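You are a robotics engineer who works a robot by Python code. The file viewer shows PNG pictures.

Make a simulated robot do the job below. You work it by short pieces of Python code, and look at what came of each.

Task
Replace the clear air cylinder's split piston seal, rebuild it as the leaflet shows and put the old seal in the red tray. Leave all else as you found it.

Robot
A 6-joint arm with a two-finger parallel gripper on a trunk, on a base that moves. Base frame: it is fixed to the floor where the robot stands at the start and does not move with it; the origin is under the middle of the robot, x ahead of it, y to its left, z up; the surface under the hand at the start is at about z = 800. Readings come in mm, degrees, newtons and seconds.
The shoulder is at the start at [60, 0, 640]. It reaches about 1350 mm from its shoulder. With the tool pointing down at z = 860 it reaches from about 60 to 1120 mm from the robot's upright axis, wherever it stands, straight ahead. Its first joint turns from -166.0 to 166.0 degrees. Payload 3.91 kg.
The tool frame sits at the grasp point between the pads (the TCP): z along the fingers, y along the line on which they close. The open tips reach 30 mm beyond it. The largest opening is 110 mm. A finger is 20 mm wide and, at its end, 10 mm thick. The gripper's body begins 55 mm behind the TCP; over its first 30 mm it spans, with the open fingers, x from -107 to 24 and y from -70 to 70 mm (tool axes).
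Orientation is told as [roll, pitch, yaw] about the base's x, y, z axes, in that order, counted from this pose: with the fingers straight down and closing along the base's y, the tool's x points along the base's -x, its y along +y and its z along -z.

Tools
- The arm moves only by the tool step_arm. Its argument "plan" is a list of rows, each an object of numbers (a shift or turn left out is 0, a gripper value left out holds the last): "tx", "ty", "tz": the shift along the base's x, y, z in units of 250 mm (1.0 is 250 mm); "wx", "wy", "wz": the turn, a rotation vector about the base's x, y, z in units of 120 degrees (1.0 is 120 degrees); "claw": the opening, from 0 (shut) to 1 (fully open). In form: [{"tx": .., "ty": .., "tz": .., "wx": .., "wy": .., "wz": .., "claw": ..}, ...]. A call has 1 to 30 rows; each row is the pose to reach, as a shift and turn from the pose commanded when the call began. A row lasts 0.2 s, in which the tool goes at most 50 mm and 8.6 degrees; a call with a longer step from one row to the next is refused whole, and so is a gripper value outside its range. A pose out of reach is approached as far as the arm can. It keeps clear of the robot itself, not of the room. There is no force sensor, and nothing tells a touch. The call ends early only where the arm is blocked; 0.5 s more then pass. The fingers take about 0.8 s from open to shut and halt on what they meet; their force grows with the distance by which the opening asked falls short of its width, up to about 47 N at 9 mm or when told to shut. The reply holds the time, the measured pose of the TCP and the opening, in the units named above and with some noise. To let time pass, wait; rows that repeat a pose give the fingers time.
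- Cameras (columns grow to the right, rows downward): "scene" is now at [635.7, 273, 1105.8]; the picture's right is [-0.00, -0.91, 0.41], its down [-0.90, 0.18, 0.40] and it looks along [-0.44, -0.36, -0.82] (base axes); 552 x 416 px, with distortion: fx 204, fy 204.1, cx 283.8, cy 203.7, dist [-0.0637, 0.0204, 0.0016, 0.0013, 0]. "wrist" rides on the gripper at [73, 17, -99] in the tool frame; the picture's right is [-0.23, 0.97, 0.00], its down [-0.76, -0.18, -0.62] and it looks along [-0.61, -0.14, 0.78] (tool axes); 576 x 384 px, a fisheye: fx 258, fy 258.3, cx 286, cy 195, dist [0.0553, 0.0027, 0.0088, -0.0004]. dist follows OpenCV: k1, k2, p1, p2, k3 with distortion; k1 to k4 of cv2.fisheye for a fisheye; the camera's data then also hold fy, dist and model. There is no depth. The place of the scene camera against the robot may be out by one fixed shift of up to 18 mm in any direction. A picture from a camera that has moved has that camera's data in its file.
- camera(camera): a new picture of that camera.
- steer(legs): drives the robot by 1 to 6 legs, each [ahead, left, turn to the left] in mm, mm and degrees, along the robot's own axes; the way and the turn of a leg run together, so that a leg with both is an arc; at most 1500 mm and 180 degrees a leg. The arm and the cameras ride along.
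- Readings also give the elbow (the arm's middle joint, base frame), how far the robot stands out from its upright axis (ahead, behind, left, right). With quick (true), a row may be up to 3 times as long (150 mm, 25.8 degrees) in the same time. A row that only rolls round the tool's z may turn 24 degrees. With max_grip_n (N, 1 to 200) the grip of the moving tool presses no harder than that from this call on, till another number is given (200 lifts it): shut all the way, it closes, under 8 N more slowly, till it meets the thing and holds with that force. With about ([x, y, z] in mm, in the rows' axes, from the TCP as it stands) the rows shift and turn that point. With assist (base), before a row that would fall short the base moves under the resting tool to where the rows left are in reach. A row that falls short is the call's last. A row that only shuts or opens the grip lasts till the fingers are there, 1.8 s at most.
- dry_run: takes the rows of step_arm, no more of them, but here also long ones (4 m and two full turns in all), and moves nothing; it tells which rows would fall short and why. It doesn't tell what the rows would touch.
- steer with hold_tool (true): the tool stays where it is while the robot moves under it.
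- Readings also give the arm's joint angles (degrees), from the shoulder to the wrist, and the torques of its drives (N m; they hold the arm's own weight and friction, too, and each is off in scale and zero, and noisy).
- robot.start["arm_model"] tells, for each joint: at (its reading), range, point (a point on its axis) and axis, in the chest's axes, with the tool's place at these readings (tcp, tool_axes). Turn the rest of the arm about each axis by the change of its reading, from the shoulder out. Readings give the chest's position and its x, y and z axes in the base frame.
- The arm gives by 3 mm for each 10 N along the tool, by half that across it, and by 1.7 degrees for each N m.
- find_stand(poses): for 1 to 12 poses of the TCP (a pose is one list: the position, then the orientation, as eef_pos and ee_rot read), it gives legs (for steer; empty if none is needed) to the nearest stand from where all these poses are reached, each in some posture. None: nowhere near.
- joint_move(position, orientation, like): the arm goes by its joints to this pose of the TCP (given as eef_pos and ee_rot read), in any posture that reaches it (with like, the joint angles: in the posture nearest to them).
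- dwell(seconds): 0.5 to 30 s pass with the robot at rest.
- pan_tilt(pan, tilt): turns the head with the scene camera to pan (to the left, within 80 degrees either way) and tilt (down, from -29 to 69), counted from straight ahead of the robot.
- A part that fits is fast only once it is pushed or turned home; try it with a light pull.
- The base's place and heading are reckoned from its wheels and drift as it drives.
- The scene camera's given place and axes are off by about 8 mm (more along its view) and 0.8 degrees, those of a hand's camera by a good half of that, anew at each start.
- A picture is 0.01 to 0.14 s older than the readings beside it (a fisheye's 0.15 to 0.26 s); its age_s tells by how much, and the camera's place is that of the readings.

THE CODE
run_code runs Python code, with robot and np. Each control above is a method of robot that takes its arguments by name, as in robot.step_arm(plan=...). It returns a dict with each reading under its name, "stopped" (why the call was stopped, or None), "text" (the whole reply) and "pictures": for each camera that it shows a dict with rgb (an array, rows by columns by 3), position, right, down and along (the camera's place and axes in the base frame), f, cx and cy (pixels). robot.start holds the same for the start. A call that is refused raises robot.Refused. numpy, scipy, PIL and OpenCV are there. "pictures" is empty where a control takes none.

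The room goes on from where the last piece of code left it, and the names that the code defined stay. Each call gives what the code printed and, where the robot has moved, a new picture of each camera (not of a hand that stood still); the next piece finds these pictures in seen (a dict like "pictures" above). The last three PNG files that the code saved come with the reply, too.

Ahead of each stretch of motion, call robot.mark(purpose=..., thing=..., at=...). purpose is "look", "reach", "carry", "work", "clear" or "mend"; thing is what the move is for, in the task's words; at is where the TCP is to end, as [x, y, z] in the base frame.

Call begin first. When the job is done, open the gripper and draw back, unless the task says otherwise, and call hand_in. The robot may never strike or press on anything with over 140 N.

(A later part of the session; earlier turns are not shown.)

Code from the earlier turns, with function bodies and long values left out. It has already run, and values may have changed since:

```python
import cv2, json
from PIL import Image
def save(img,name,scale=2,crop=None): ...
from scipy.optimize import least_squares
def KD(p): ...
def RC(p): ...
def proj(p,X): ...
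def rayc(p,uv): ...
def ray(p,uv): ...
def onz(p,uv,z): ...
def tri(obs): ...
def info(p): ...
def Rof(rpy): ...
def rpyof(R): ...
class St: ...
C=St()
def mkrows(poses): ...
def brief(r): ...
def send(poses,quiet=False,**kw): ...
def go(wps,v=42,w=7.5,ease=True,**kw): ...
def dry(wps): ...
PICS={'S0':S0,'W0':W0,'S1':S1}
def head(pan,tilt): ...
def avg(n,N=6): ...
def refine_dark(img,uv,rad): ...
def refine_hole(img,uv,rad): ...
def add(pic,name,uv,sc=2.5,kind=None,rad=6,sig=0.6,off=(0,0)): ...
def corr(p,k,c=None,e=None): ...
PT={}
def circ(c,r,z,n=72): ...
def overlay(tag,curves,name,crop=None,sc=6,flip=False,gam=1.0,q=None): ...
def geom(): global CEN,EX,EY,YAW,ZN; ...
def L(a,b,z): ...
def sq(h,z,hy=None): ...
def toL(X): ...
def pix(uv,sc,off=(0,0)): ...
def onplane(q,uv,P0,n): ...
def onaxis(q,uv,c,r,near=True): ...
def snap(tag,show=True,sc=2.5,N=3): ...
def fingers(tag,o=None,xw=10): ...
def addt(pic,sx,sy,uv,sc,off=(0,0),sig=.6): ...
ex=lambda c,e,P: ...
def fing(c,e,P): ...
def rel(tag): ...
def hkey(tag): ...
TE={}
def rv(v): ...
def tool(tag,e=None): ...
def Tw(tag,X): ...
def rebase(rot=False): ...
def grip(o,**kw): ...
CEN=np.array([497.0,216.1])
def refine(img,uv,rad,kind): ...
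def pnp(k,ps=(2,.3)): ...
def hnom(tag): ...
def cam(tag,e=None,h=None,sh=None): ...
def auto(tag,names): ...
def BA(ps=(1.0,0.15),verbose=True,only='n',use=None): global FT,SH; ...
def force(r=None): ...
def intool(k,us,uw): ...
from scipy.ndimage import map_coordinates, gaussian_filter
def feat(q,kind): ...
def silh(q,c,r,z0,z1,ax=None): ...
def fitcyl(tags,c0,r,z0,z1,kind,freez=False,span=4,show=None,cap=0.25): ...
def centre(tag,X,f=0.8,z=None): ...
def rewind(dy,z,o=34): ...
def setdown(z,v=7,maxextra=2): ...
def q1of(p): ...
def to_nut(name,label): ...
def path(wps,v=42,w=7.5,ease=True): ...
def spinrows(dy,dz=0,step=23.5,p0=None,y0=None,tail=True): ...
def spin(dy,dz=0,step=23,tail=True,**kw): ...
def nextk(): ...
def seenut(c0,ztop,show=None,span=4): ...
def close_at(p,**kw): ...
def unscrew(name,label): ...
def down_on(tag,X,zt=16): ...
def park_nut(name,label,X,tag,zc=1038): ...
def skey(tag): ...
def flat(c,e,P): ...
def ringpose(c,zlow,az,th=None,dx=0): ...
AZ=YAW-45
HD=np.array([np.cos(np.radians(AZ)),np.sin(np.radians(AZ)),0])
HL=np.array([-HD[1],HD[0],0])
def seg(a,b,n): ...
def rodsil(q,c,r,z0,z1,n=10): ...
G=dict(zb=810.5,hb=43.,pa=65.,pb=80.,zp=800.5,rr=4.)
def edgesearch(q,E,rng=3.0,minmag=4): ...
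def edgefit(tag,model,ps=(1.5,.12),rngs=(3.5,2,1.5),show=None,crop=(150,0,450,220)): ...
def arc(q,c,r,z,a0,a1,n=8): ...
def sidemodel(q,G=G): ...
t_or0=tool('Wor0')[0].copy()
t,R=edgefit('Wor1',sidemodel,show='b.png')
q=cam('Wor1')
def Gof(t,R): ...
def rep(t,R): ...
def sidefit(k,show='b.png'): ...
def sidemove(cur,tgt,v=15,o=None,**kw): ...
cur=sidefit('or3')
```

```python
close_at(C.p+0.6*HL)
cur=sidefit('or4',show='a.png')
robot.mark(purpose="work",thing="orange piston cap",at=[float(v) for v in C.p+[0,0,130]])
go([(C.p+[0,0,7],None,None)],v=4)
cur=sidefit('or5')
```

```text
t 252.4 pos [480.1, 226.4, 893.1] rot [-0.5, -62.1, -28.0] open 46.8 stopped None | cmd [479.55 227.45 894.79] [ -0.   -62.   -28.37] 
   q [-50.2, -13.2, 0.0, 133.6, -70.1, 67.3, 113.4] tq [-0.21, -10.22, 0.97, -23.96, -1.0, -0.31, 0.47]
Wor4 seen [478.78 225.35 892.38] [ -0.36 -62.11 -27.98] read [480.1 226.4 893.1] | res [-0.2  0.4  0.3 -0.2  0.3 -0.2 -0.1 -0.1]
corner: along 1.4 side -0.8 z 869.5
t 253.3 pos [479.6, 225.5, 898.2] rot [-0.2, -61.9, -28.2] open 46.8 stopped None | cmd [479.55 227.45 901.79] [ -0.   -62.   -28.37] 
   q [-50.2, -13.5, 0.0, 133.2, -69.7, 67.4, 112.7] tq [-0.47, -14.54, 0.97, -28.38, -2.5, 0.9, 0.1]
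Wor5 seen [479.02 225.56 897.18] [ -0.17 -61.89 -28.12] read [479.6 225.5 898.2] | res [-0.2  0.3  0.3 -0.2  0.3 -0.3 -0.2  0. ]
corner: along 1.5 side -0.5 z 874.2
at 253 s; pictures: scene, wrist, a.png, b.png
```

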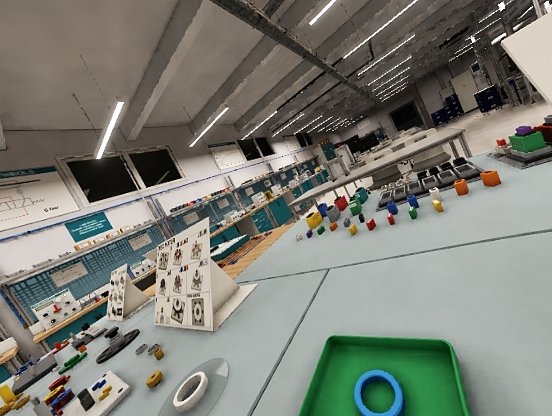

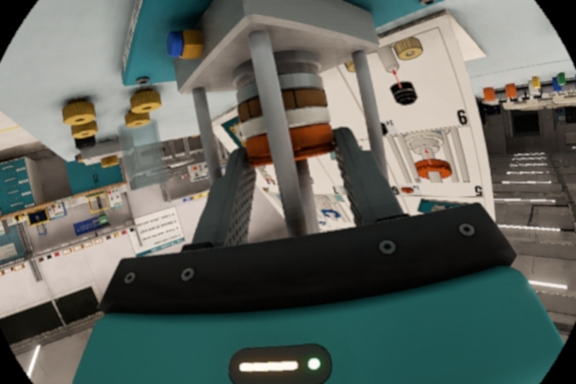

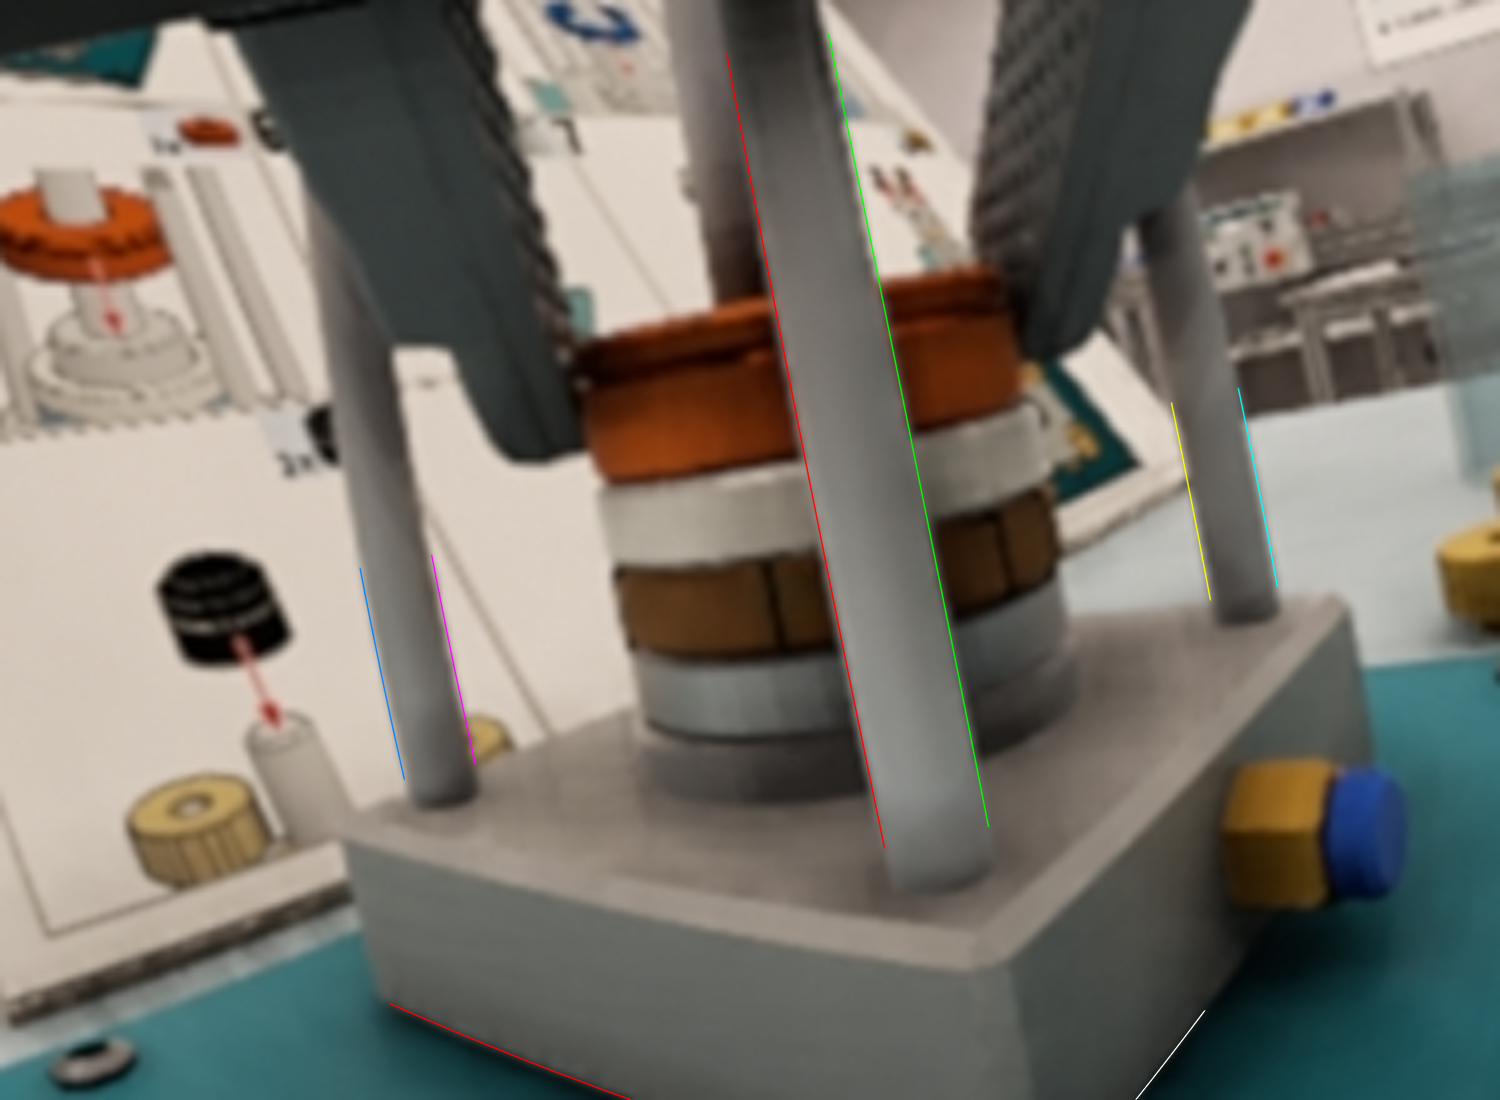

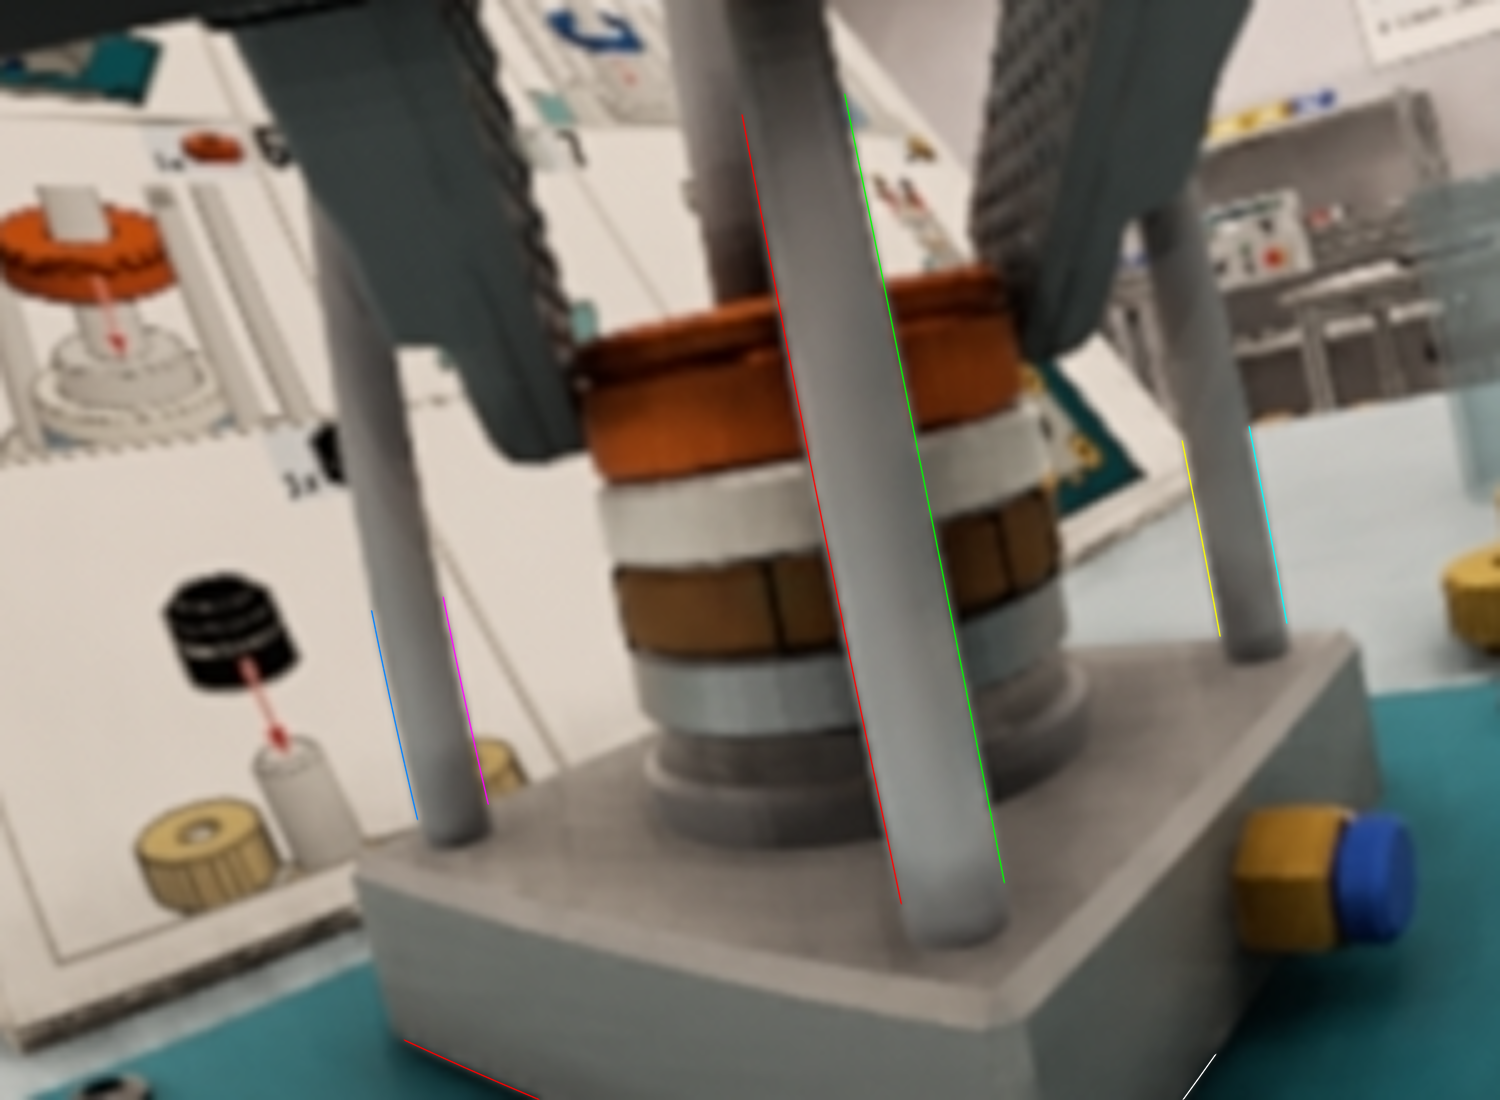

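```python
a=PICS['S3']['rgb']
im=np.hstack([cv2.resize(a[140:208,148:212],None,fx=12,fy=12,interpolation=cv2.INTER_LANCZOS4),cv2.resize(a[140:208,228:292],None,fx=12,fy=12,interpolation=cv2.INTER_LANCZOS4)])
Image.fromarray(im).save('a.png')
b=avg('wrist',12)['rgb'];g=(255*np.clip((b/255.)**.8*1.25,0,1)).astype(np.uint8)
save(g[::-1,::-1],'b.png',14,(576-335,384-115,576-225,384-40))
```

```text
at 253 s; pictures: a.png, b.png
```

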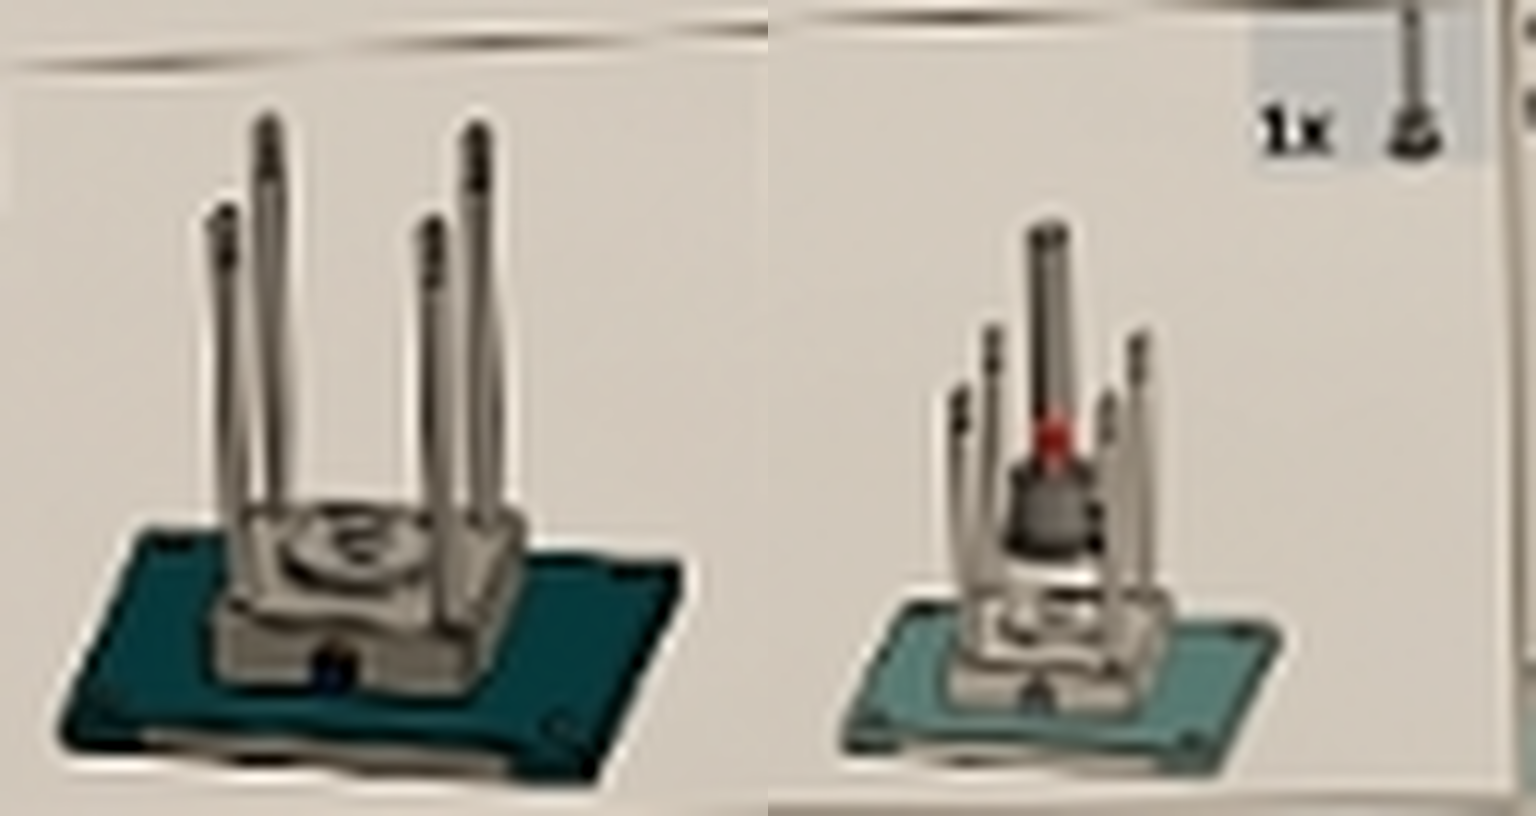

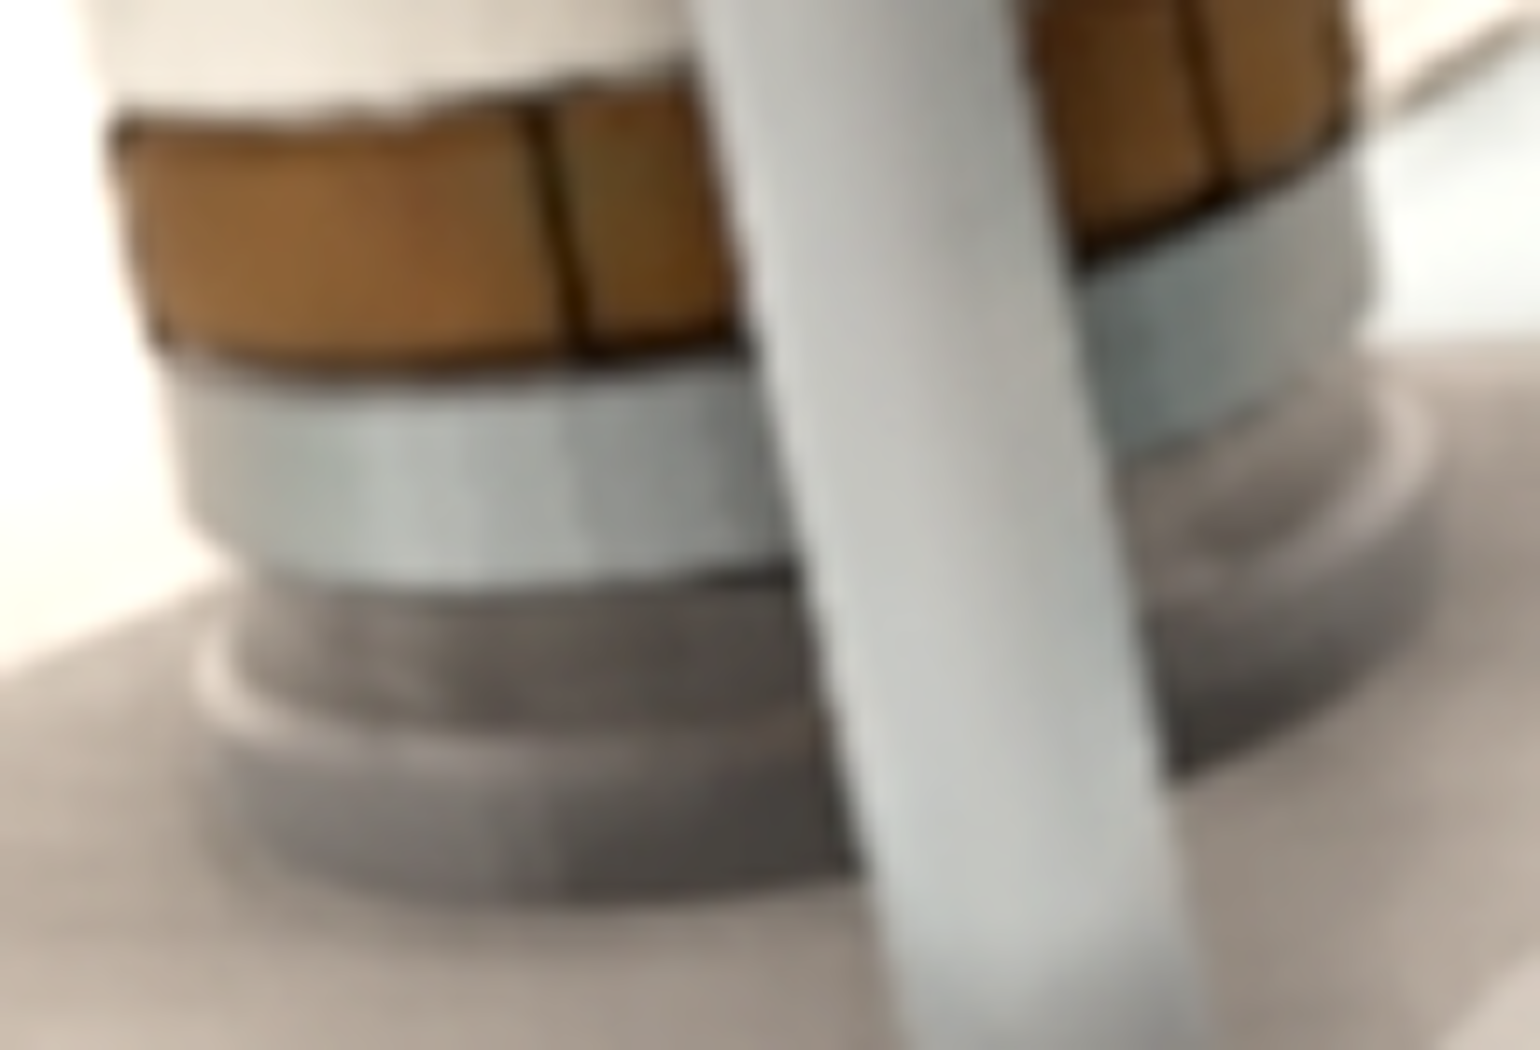

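```python
AM=robot.start['arm_model']
def jac(r,X):
    q=np.array(r['joint angles']);R=np.eye(3);t=np.zeros(3);ax=[];pt=[]
    for i in range(7):
        a=np.array(AM['axis'][i]);p=np.array(AM['point'][i]);ax.append(R@a);pt.append(R@p+t)
        if np.linalg.norm(a)>.5:
            Ri=rv(a/np.linalg.norm(a)*(q[i]-AM['at'][i]));t=R@(p-Ri@p)+t;R=R@Ri
    c=np.array(r['chest position'])
    return np.array([np.r_[np.cross(a,(X-c-p)/1000),a] for a,p in zip(ax,pt)])
SG=np.array([.6,.8,99,.55,.13,.17,.09])
def wrench(r,t0,X,mom=False):
    J=jac(r,X);d=-(np.array(r['joint torques'])-t0)
    A=np.r_[J/SG[:,None],np.c_[np.zeros((3,3)),np.eye(3)/(1.0 if mom else .01)]];w=np.linalg.lstsq(A,np.r_[d/SG,0,0,0],rcond=None)[0];return w
T0=np.array([-.4,-11.8,.7,-26.05,-1.53,.68,.17]);XR=np.r_[CEN,840]
def sforce(r=None,mom=True):
    w=wrench(r or C.last,T0,XR,mom);print('   force along %.1f side %.1f up %.1f | moment'%(w[:3]@HD,w[:3]@HL,w[2]),np.array([w[3:]@HD,w[3:]@HL,w[5]]));return w
for r in C.log[-3:]: sforce(r,False)
P_OR=C.p-[0,0,7]
robot.mark(purpose="work",thing="orange piston cap",at=[float(v) for v in P_OR+[0,0,8]])
go([(P_OR-[0,0,0.5],None,None)],v=4);sforce(mom=False)
go([(P_OR+3.5*HL+[0,0,1],None,None)],v=1.5,ease=False);sforce(mom=False);sforce()
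cur=sidefit('or6')
```

```text
force along -1.7 side -0.7 up 1.0 | moment [-0. -0.  0.]
   force along -1.5 side -2.7 up 5.3 | moment [-0. -0.  0.]
   force along -0.3 side -0.3 up -4.9 | moment [ 0.  0. -0.]
t 254.5 pos [480.1, 226.6, 893.1] rot [-0.6, -62.1, -27.9] open 46.8 stopped None | cmd [479.55 227.45 894.29] [ -0.   -62.   -28.37] 
   q [-50.3, -13.1, 0.0, 133.6, -70.1, 67.4, 113.4] tq [-0.74, -13.36, 1.41, -25.62, -1.45, 0.5, 0.25]
   force along 1.3 side -0.1 up -0.3 | moment [-0. -0.  0.]
t 255.3 pos [480.5, 227.0, 893.1] rot [-1.6, -62.0, -27.3] open 46.8 stopped None | cmd [481.21 230.53 895.79] [ -0.   -62.   -28.37] 
   q [-50.4, -12.8, 0.0, 133.3, -69.7, 67.8, 113.0] tq [-1.76, -12.04, 0.99, -32.13, -3.41, -1.97, 0.5]
   force along -3.8 side -12.3 up -2.6 | moment [ 0. -0. -0.]
   force along -5.0 side -9.2 up -3.6 | moment [-0.42 -0.54 -0.85]
Wor6 seen [479.51 226.81 892.1 ] [ -1.49 -62.01 -27.16] read [480.5 227.  893.1] | res [-0.3  0.1  0.3 -0.2  0.3 -0.2 -0.2 -0. ]
corner: along 1.4 side 0.5 z 869.2
at 255 s; pictures: scene, wrist, b.png
```

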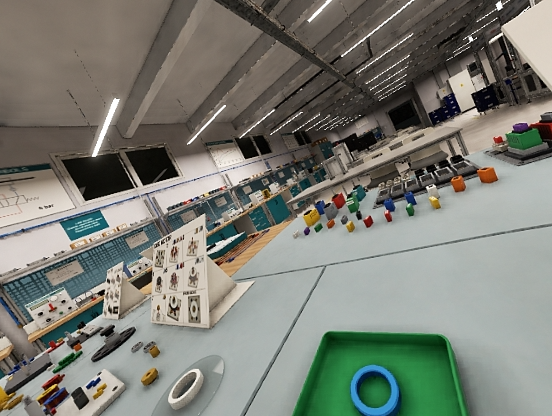

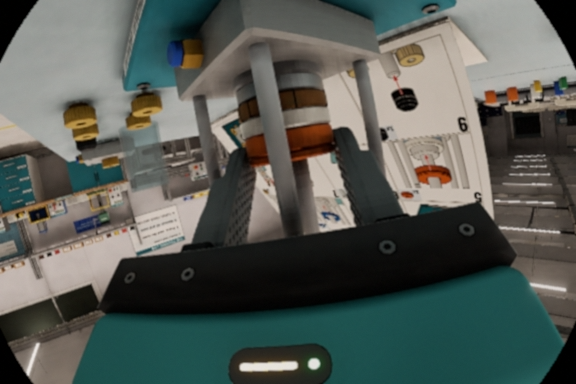

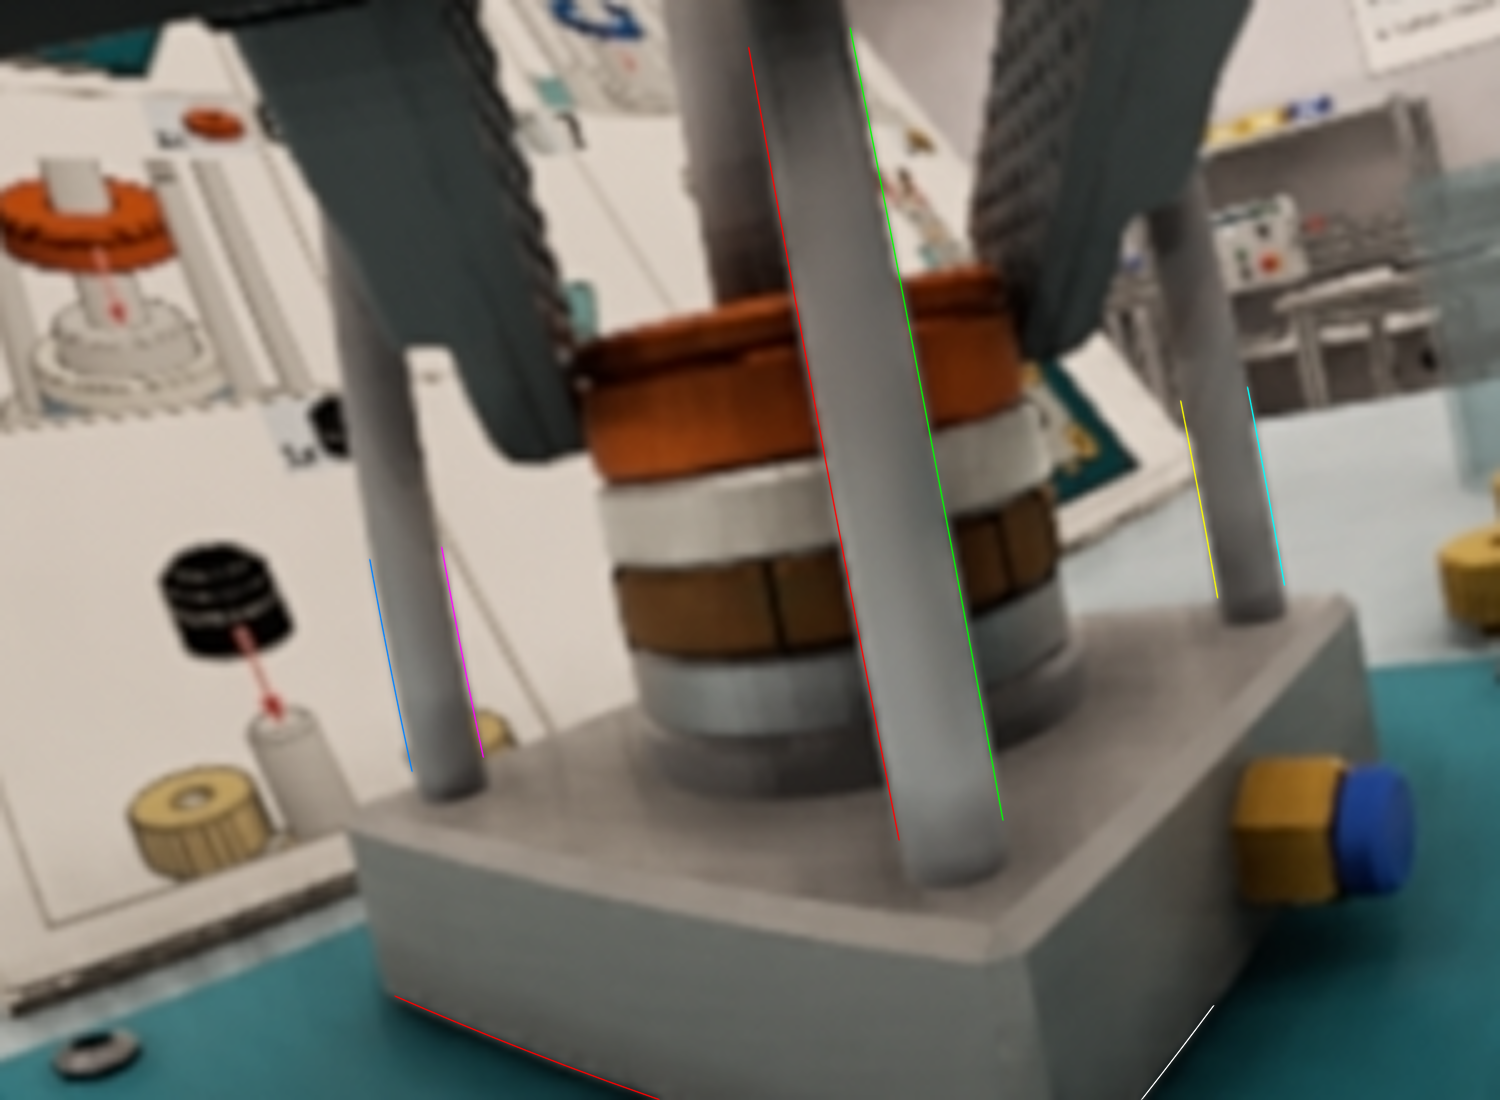

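```python
go([(P_OR+5.5*HL+[0,0,1.5],None,None)],v=1.5,ease=False,quiet=True);sforce(mom=False)
go([(P_OR+5.5*HL+[0,0,5.5],None,None)],v=2,ease=False);sforce(mom=False)
cur=sidefit('or7')
```

```text
force along -2.1 side -20.1 up -3.6 | moment [ 0. -0. -0.]
t 256.7 pos [481.3, 229.3, 898.5] rot [-1.0, -62.0, -27.7] open 46.8 stopped None | cmd [482.16 232.29 900.29] [ -0.   -62.   -28.37] 
   q [-50.4, -12.8, 0.0, 132.7, -69.6, 67.8, 112.7] tq [-1.08, -11.12, 0.47, -27.99, -2.23, -1.26, 0.22]
   force along -2.5 side -7.2 up 1.2 | moment [ 0. -0. -0.]
Wor7 seen [481.35 228.05 897.66] [ -2.12 -61.05 -26.97] read [481.3 229.3 898.5] | res [-0.2  0.2  0.3 -0.2  0.3 -0.3 -0.2  0.2]
corner: along 2.0 side 2.2 z 874.4
at 257 s; pictures: scene, wrist, b.png
```

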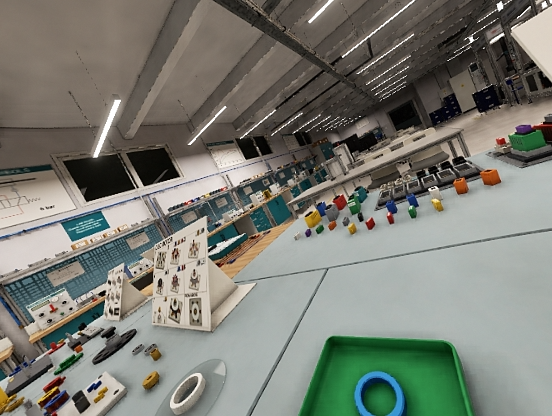

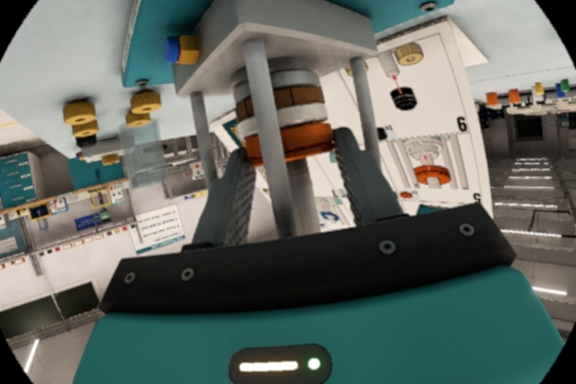

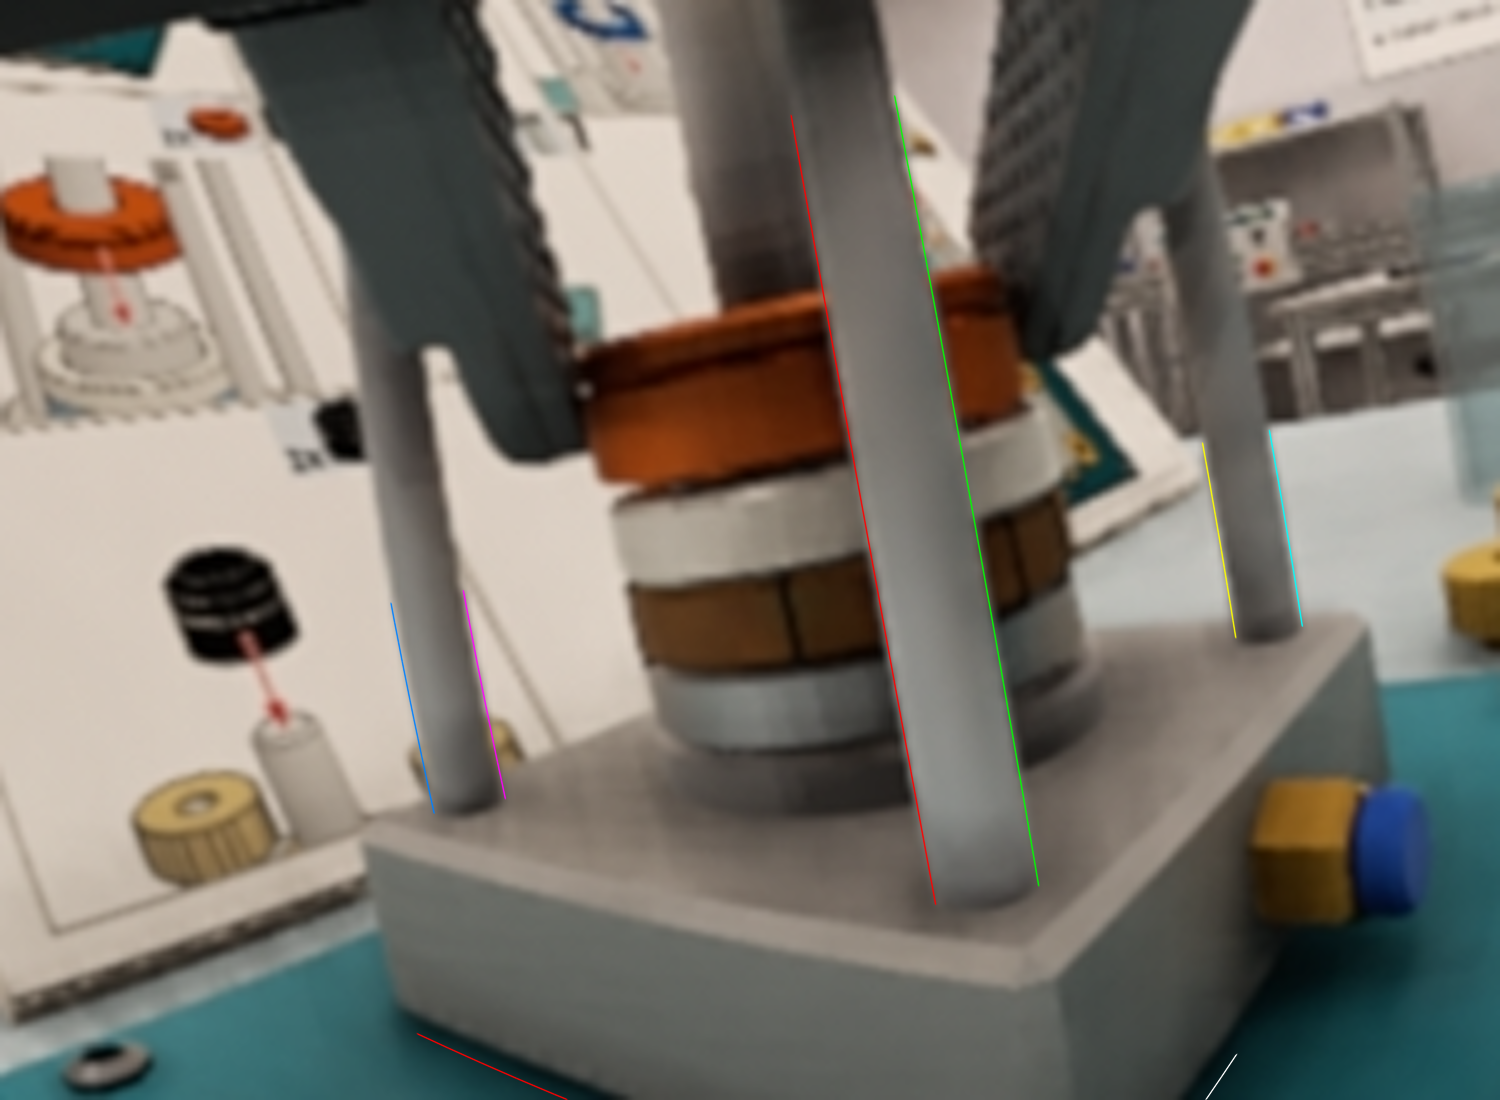

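```python
go([(P_OR+1.0*HL+[0,0,7],None,None),(P_OR+0.4*HL+[0,0,13],None,None)],v=3.5);sforce(mom=False)
cur=sidefit('or8')
```

```text
t 258.0 pos [480.3, 225.9, 905.4] rot [-0.2, -62.1, -28.2] open 46.8 stopped None | cmd [479.74 227.8  907.79] [ -0.   -62.   -28.37] 
   q [-50.3, -13.7, 0.0, 132.6, -69.5, 67.7, 111.9] tq [-1.52, -10.87, 1.28, -26.78, -1.54, 0.69, 0.11]
   force along 1.4 side -0.3 up -0.9 | moment [ 0.  0. -0.]
Wor8 seen [479.7  226.57 905.4 ] [ -0.12 -62.09 -28.2 ] read [480.3 225.9 905.4] | res [-0.3  0.3  0.3 -0.2  0.3 -0.3  9.   9. ]
corner: along 1.7 side 0.7 z 882.5
at 258 s; pictures: scene, wrist, b.png
```

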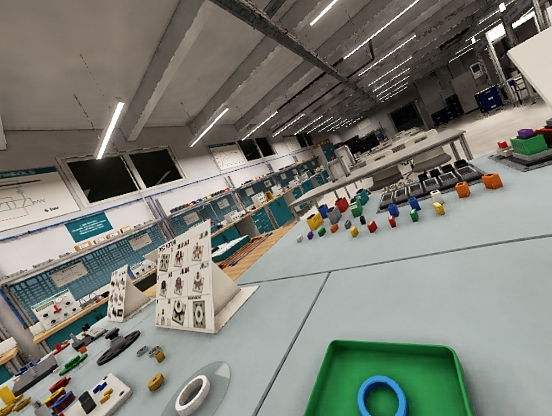

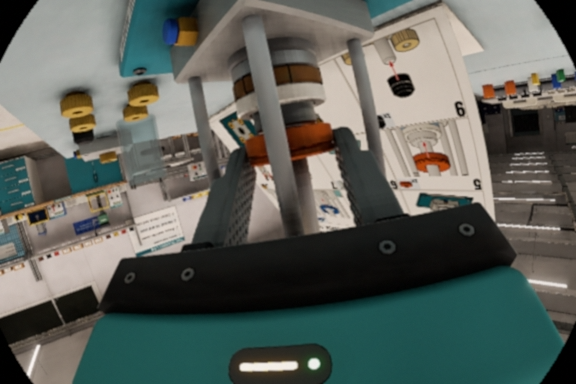

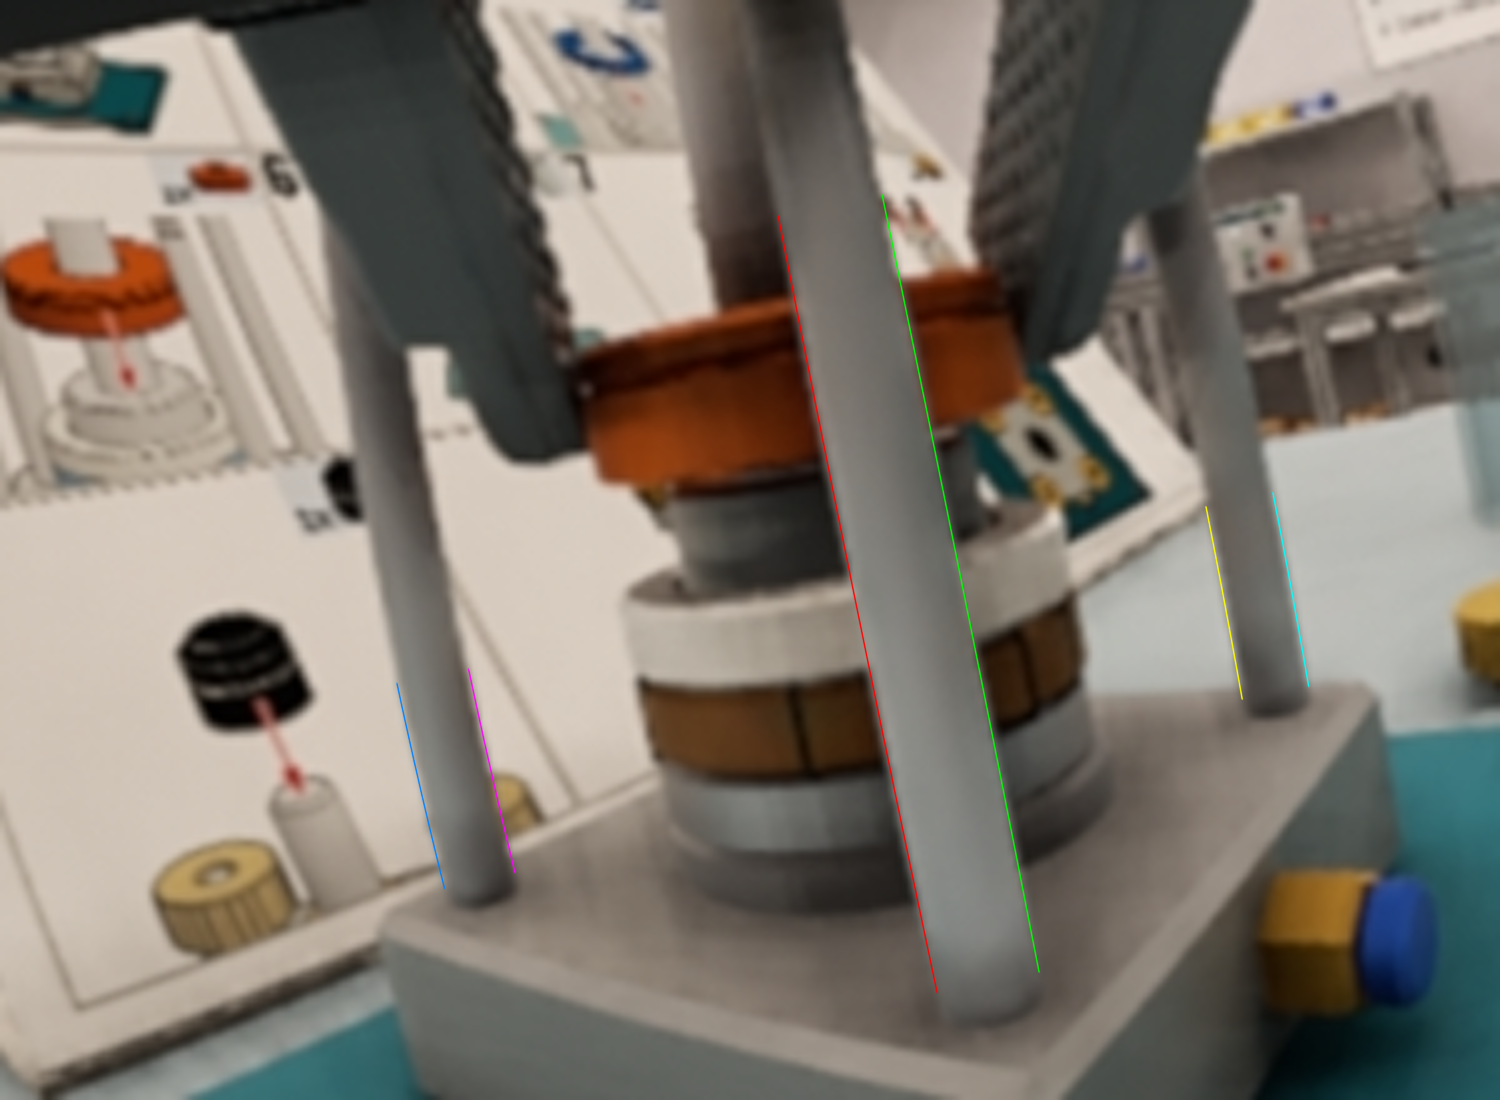

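```python
PARK={'or':L(-112,165,0)[:2],'wh':L(-112,255,0)[:2]}
robot.mark(purpose="carry",thing="orange piston cap",at=[float(v) for v in ringpose(PARK['or'],803,YAW-10)[0]])
go([(C.p-0.6*HL+[0,0,55],None,None)],v=14);sforce(mom=False)
snap('or9',show=False);save(PICS['Wor9']['rgb'][::-1,::-1],'a.png',4,(576-450,384-250,576-150,384))
if wrench(C.last,T0,XR)[2]>-4:
    go([(C.p+[0,0,72],None,None)],v=16);sforce(mom=False)
    snap('or10',show=False);save(PICS['Wor10']['rgb'][::-1,::-1],'b.png',4,(576-450,384-250,576-150,384))
```

```text
t 259.6 pos [479.5, 227.3, 962.0] rot [-0.2, -62.1, -28.1] open 46.8 stopped None | cmd [479.45 227.27 962.79] [ -0.   -62.   -28.37] 
   q [-50.3, -15.9, 0.0, 128.2, -67.1, 70.2, 105.3] tq [-0.27, -10.67, 0.88, -27.39, -1.89, 0.29, 0.07]
   force along -1.1 side -1.1 up -0.5 | moment [ 0. -0. -0.]
t 261.7 pos [481.1, 225.9, 1032.4] rot [-0.2, -62.1, -28.1] open 46.8 stopped None | cmd [ 479.45  227.27 1034.79] [ -0.   -62.   -28.37] 
   q [-50.2, -17.6, 0.0, 121.8, -64.7, 73.5, 97.5] tq [-0.88, -9.32, 0.9, -27.45, -1.84, 0.23, 0.1]
   force along -0.8 side -0.9 up -0.4 | moment [ 0.  0. -0.]
at 262 s; pictures: scene, wrist, a.png, b.png
```

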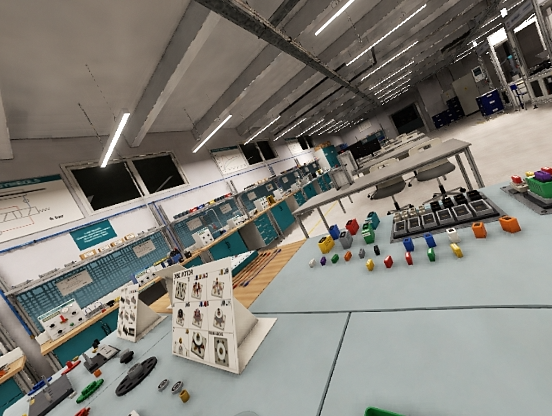

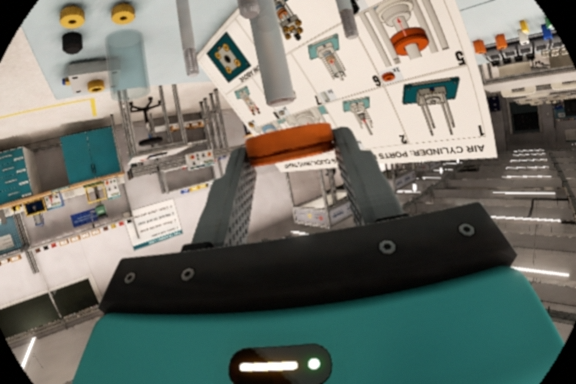

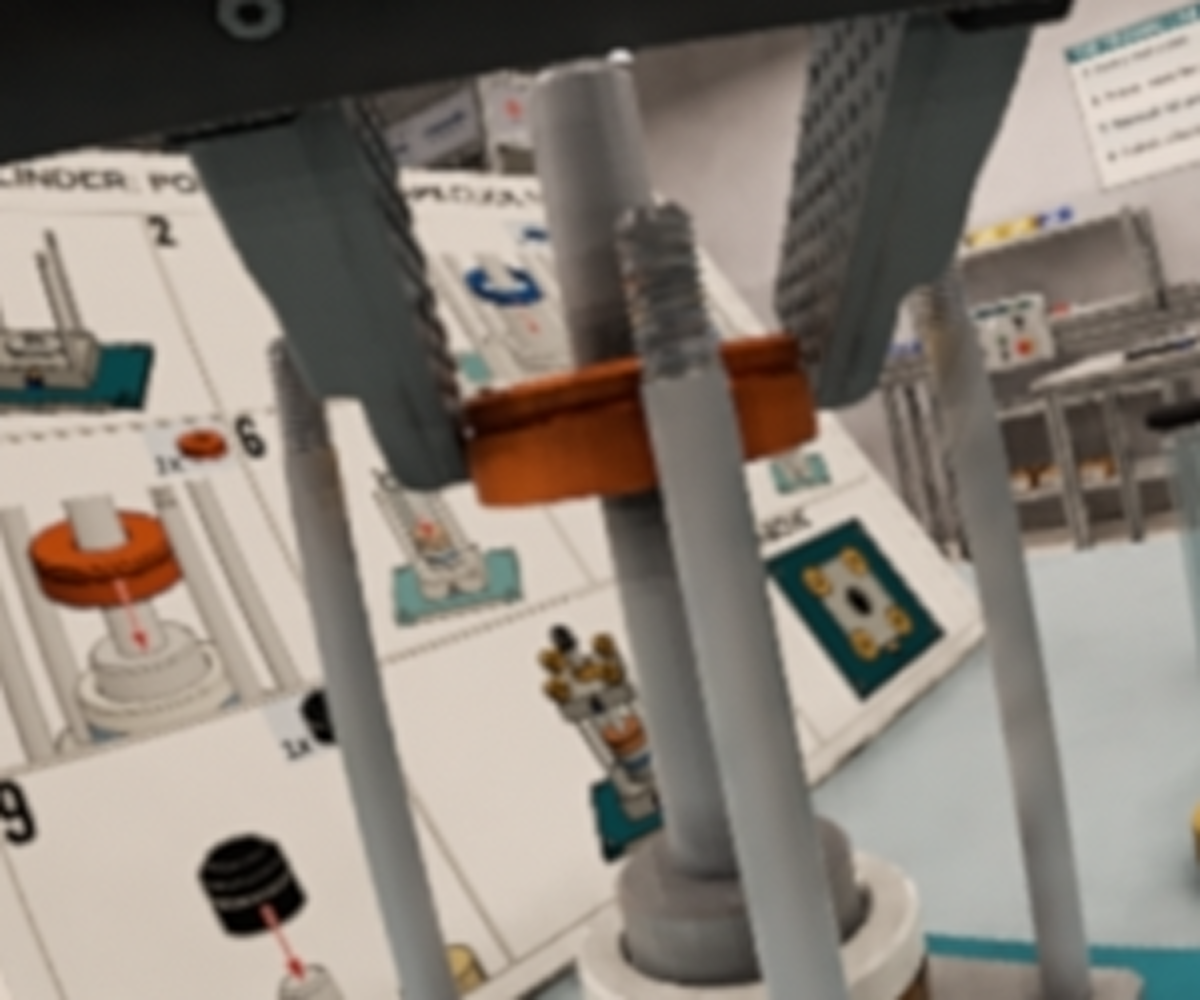

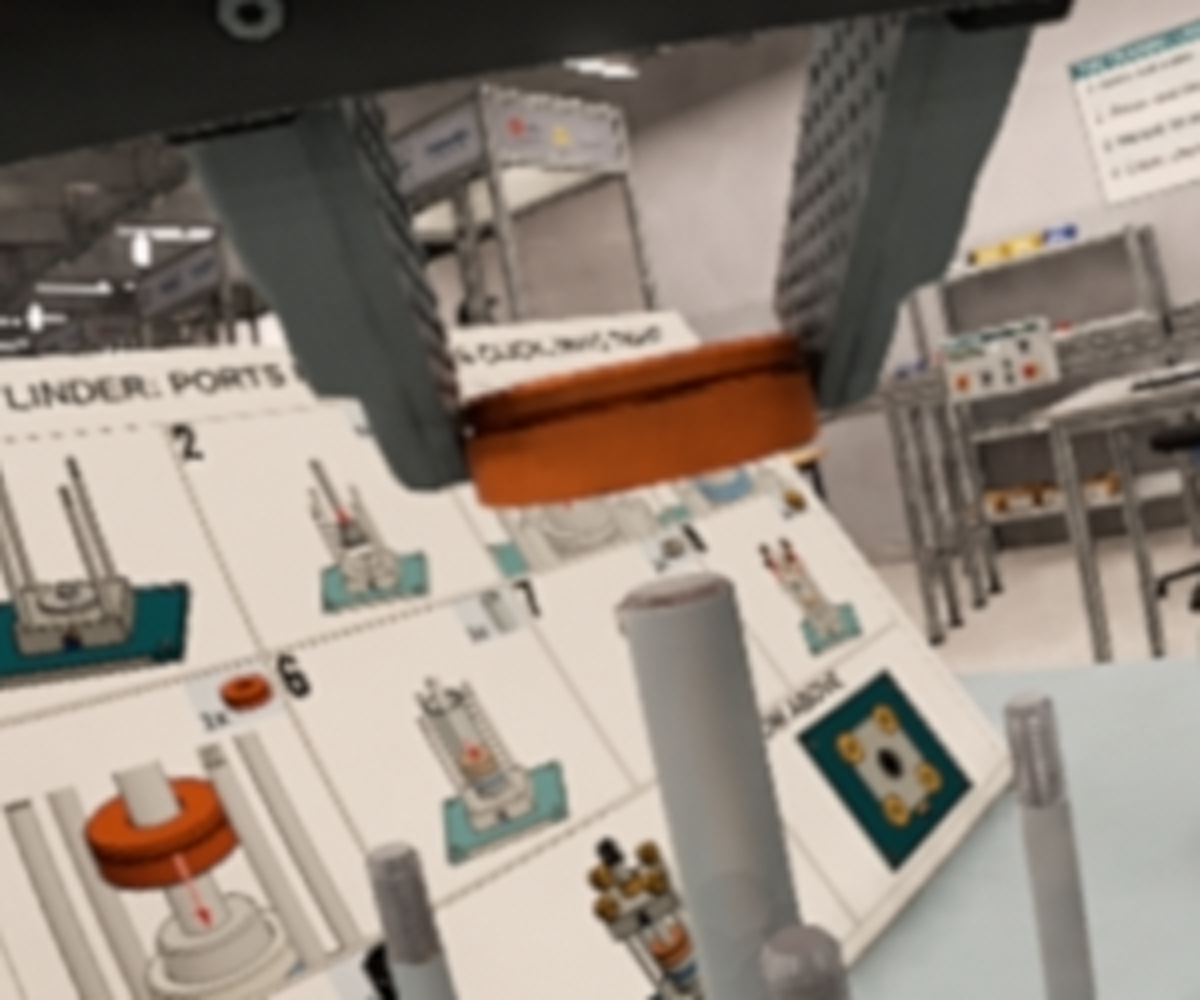

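```python
AZP=YAW-10
OFFS=C.p-tool('Wor10')[0];print('cmd-read',OFFS)
def dforce(t0,r=None):
    r=r or C.last;X=Gof(np.array(r['eef_pos']),Rof(r['ee_rot']));return wrench(r,t0,X)[:3]
def tq(): return np.array(C.last['joint torques'])
p,e=ringpose(PARK['or'],816,AZP)
go([(C.p-70*HD+[0,0,3],None,None),(0.5*(C.p-70*HD)+0.5*p+[0,0,25],(0,-62,0.5*(AZ+AZP)),None),(p+[0,0,30],(0,-62,AZP),None),(p,e,None)])
t0=tq();snap('or11',show=False);save(PICS['Wor11']['rgb'][::-1,::-1],'a.png',2.5)
for z in(805.5,804,802.5,801):
    go([(ringpose(PARK['or'],z,AZP)[0],None,None)],v=6,ease=False,quiet=True);F=dforce(t0);print(z,C.last['eef_pos'],F)
    if F[2]>2.5: break
snap('or12',show=False);save(PICS['Wor12']['rgb'][::-1,::-1],'b.png',4,(576-450,384-250,576-150,384))
```

```text
cmd-read [-1.65  1.37  2.39]
t 264.3 pos [322.6, 336.6, 838.7] rot [-0.2, -61.9, 6.9] open 46.8 stopped None | cmd [320.84 339.8  838.91] [  0.   -62.     6.66] 
   q [-75.6, -18.7, 0.0, 144.2, -76.5, 57.9, 116.2] tq [-0.74, -3.32, 0.73, -24.13, -1.46, 0.86, 0.11]
805.5 [321.3, 337.8, 826.4] [ 2.72  1.41 -0.92]
804 [321.6, 338.4, 825.8] [ 1.09  0.41 -0.33]
802.5 [321.4, 338.4, 825.6] [ 2.98 -1.2   8.15]
at 266 s; pictures: scene, wrist, a.png, b.png
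```

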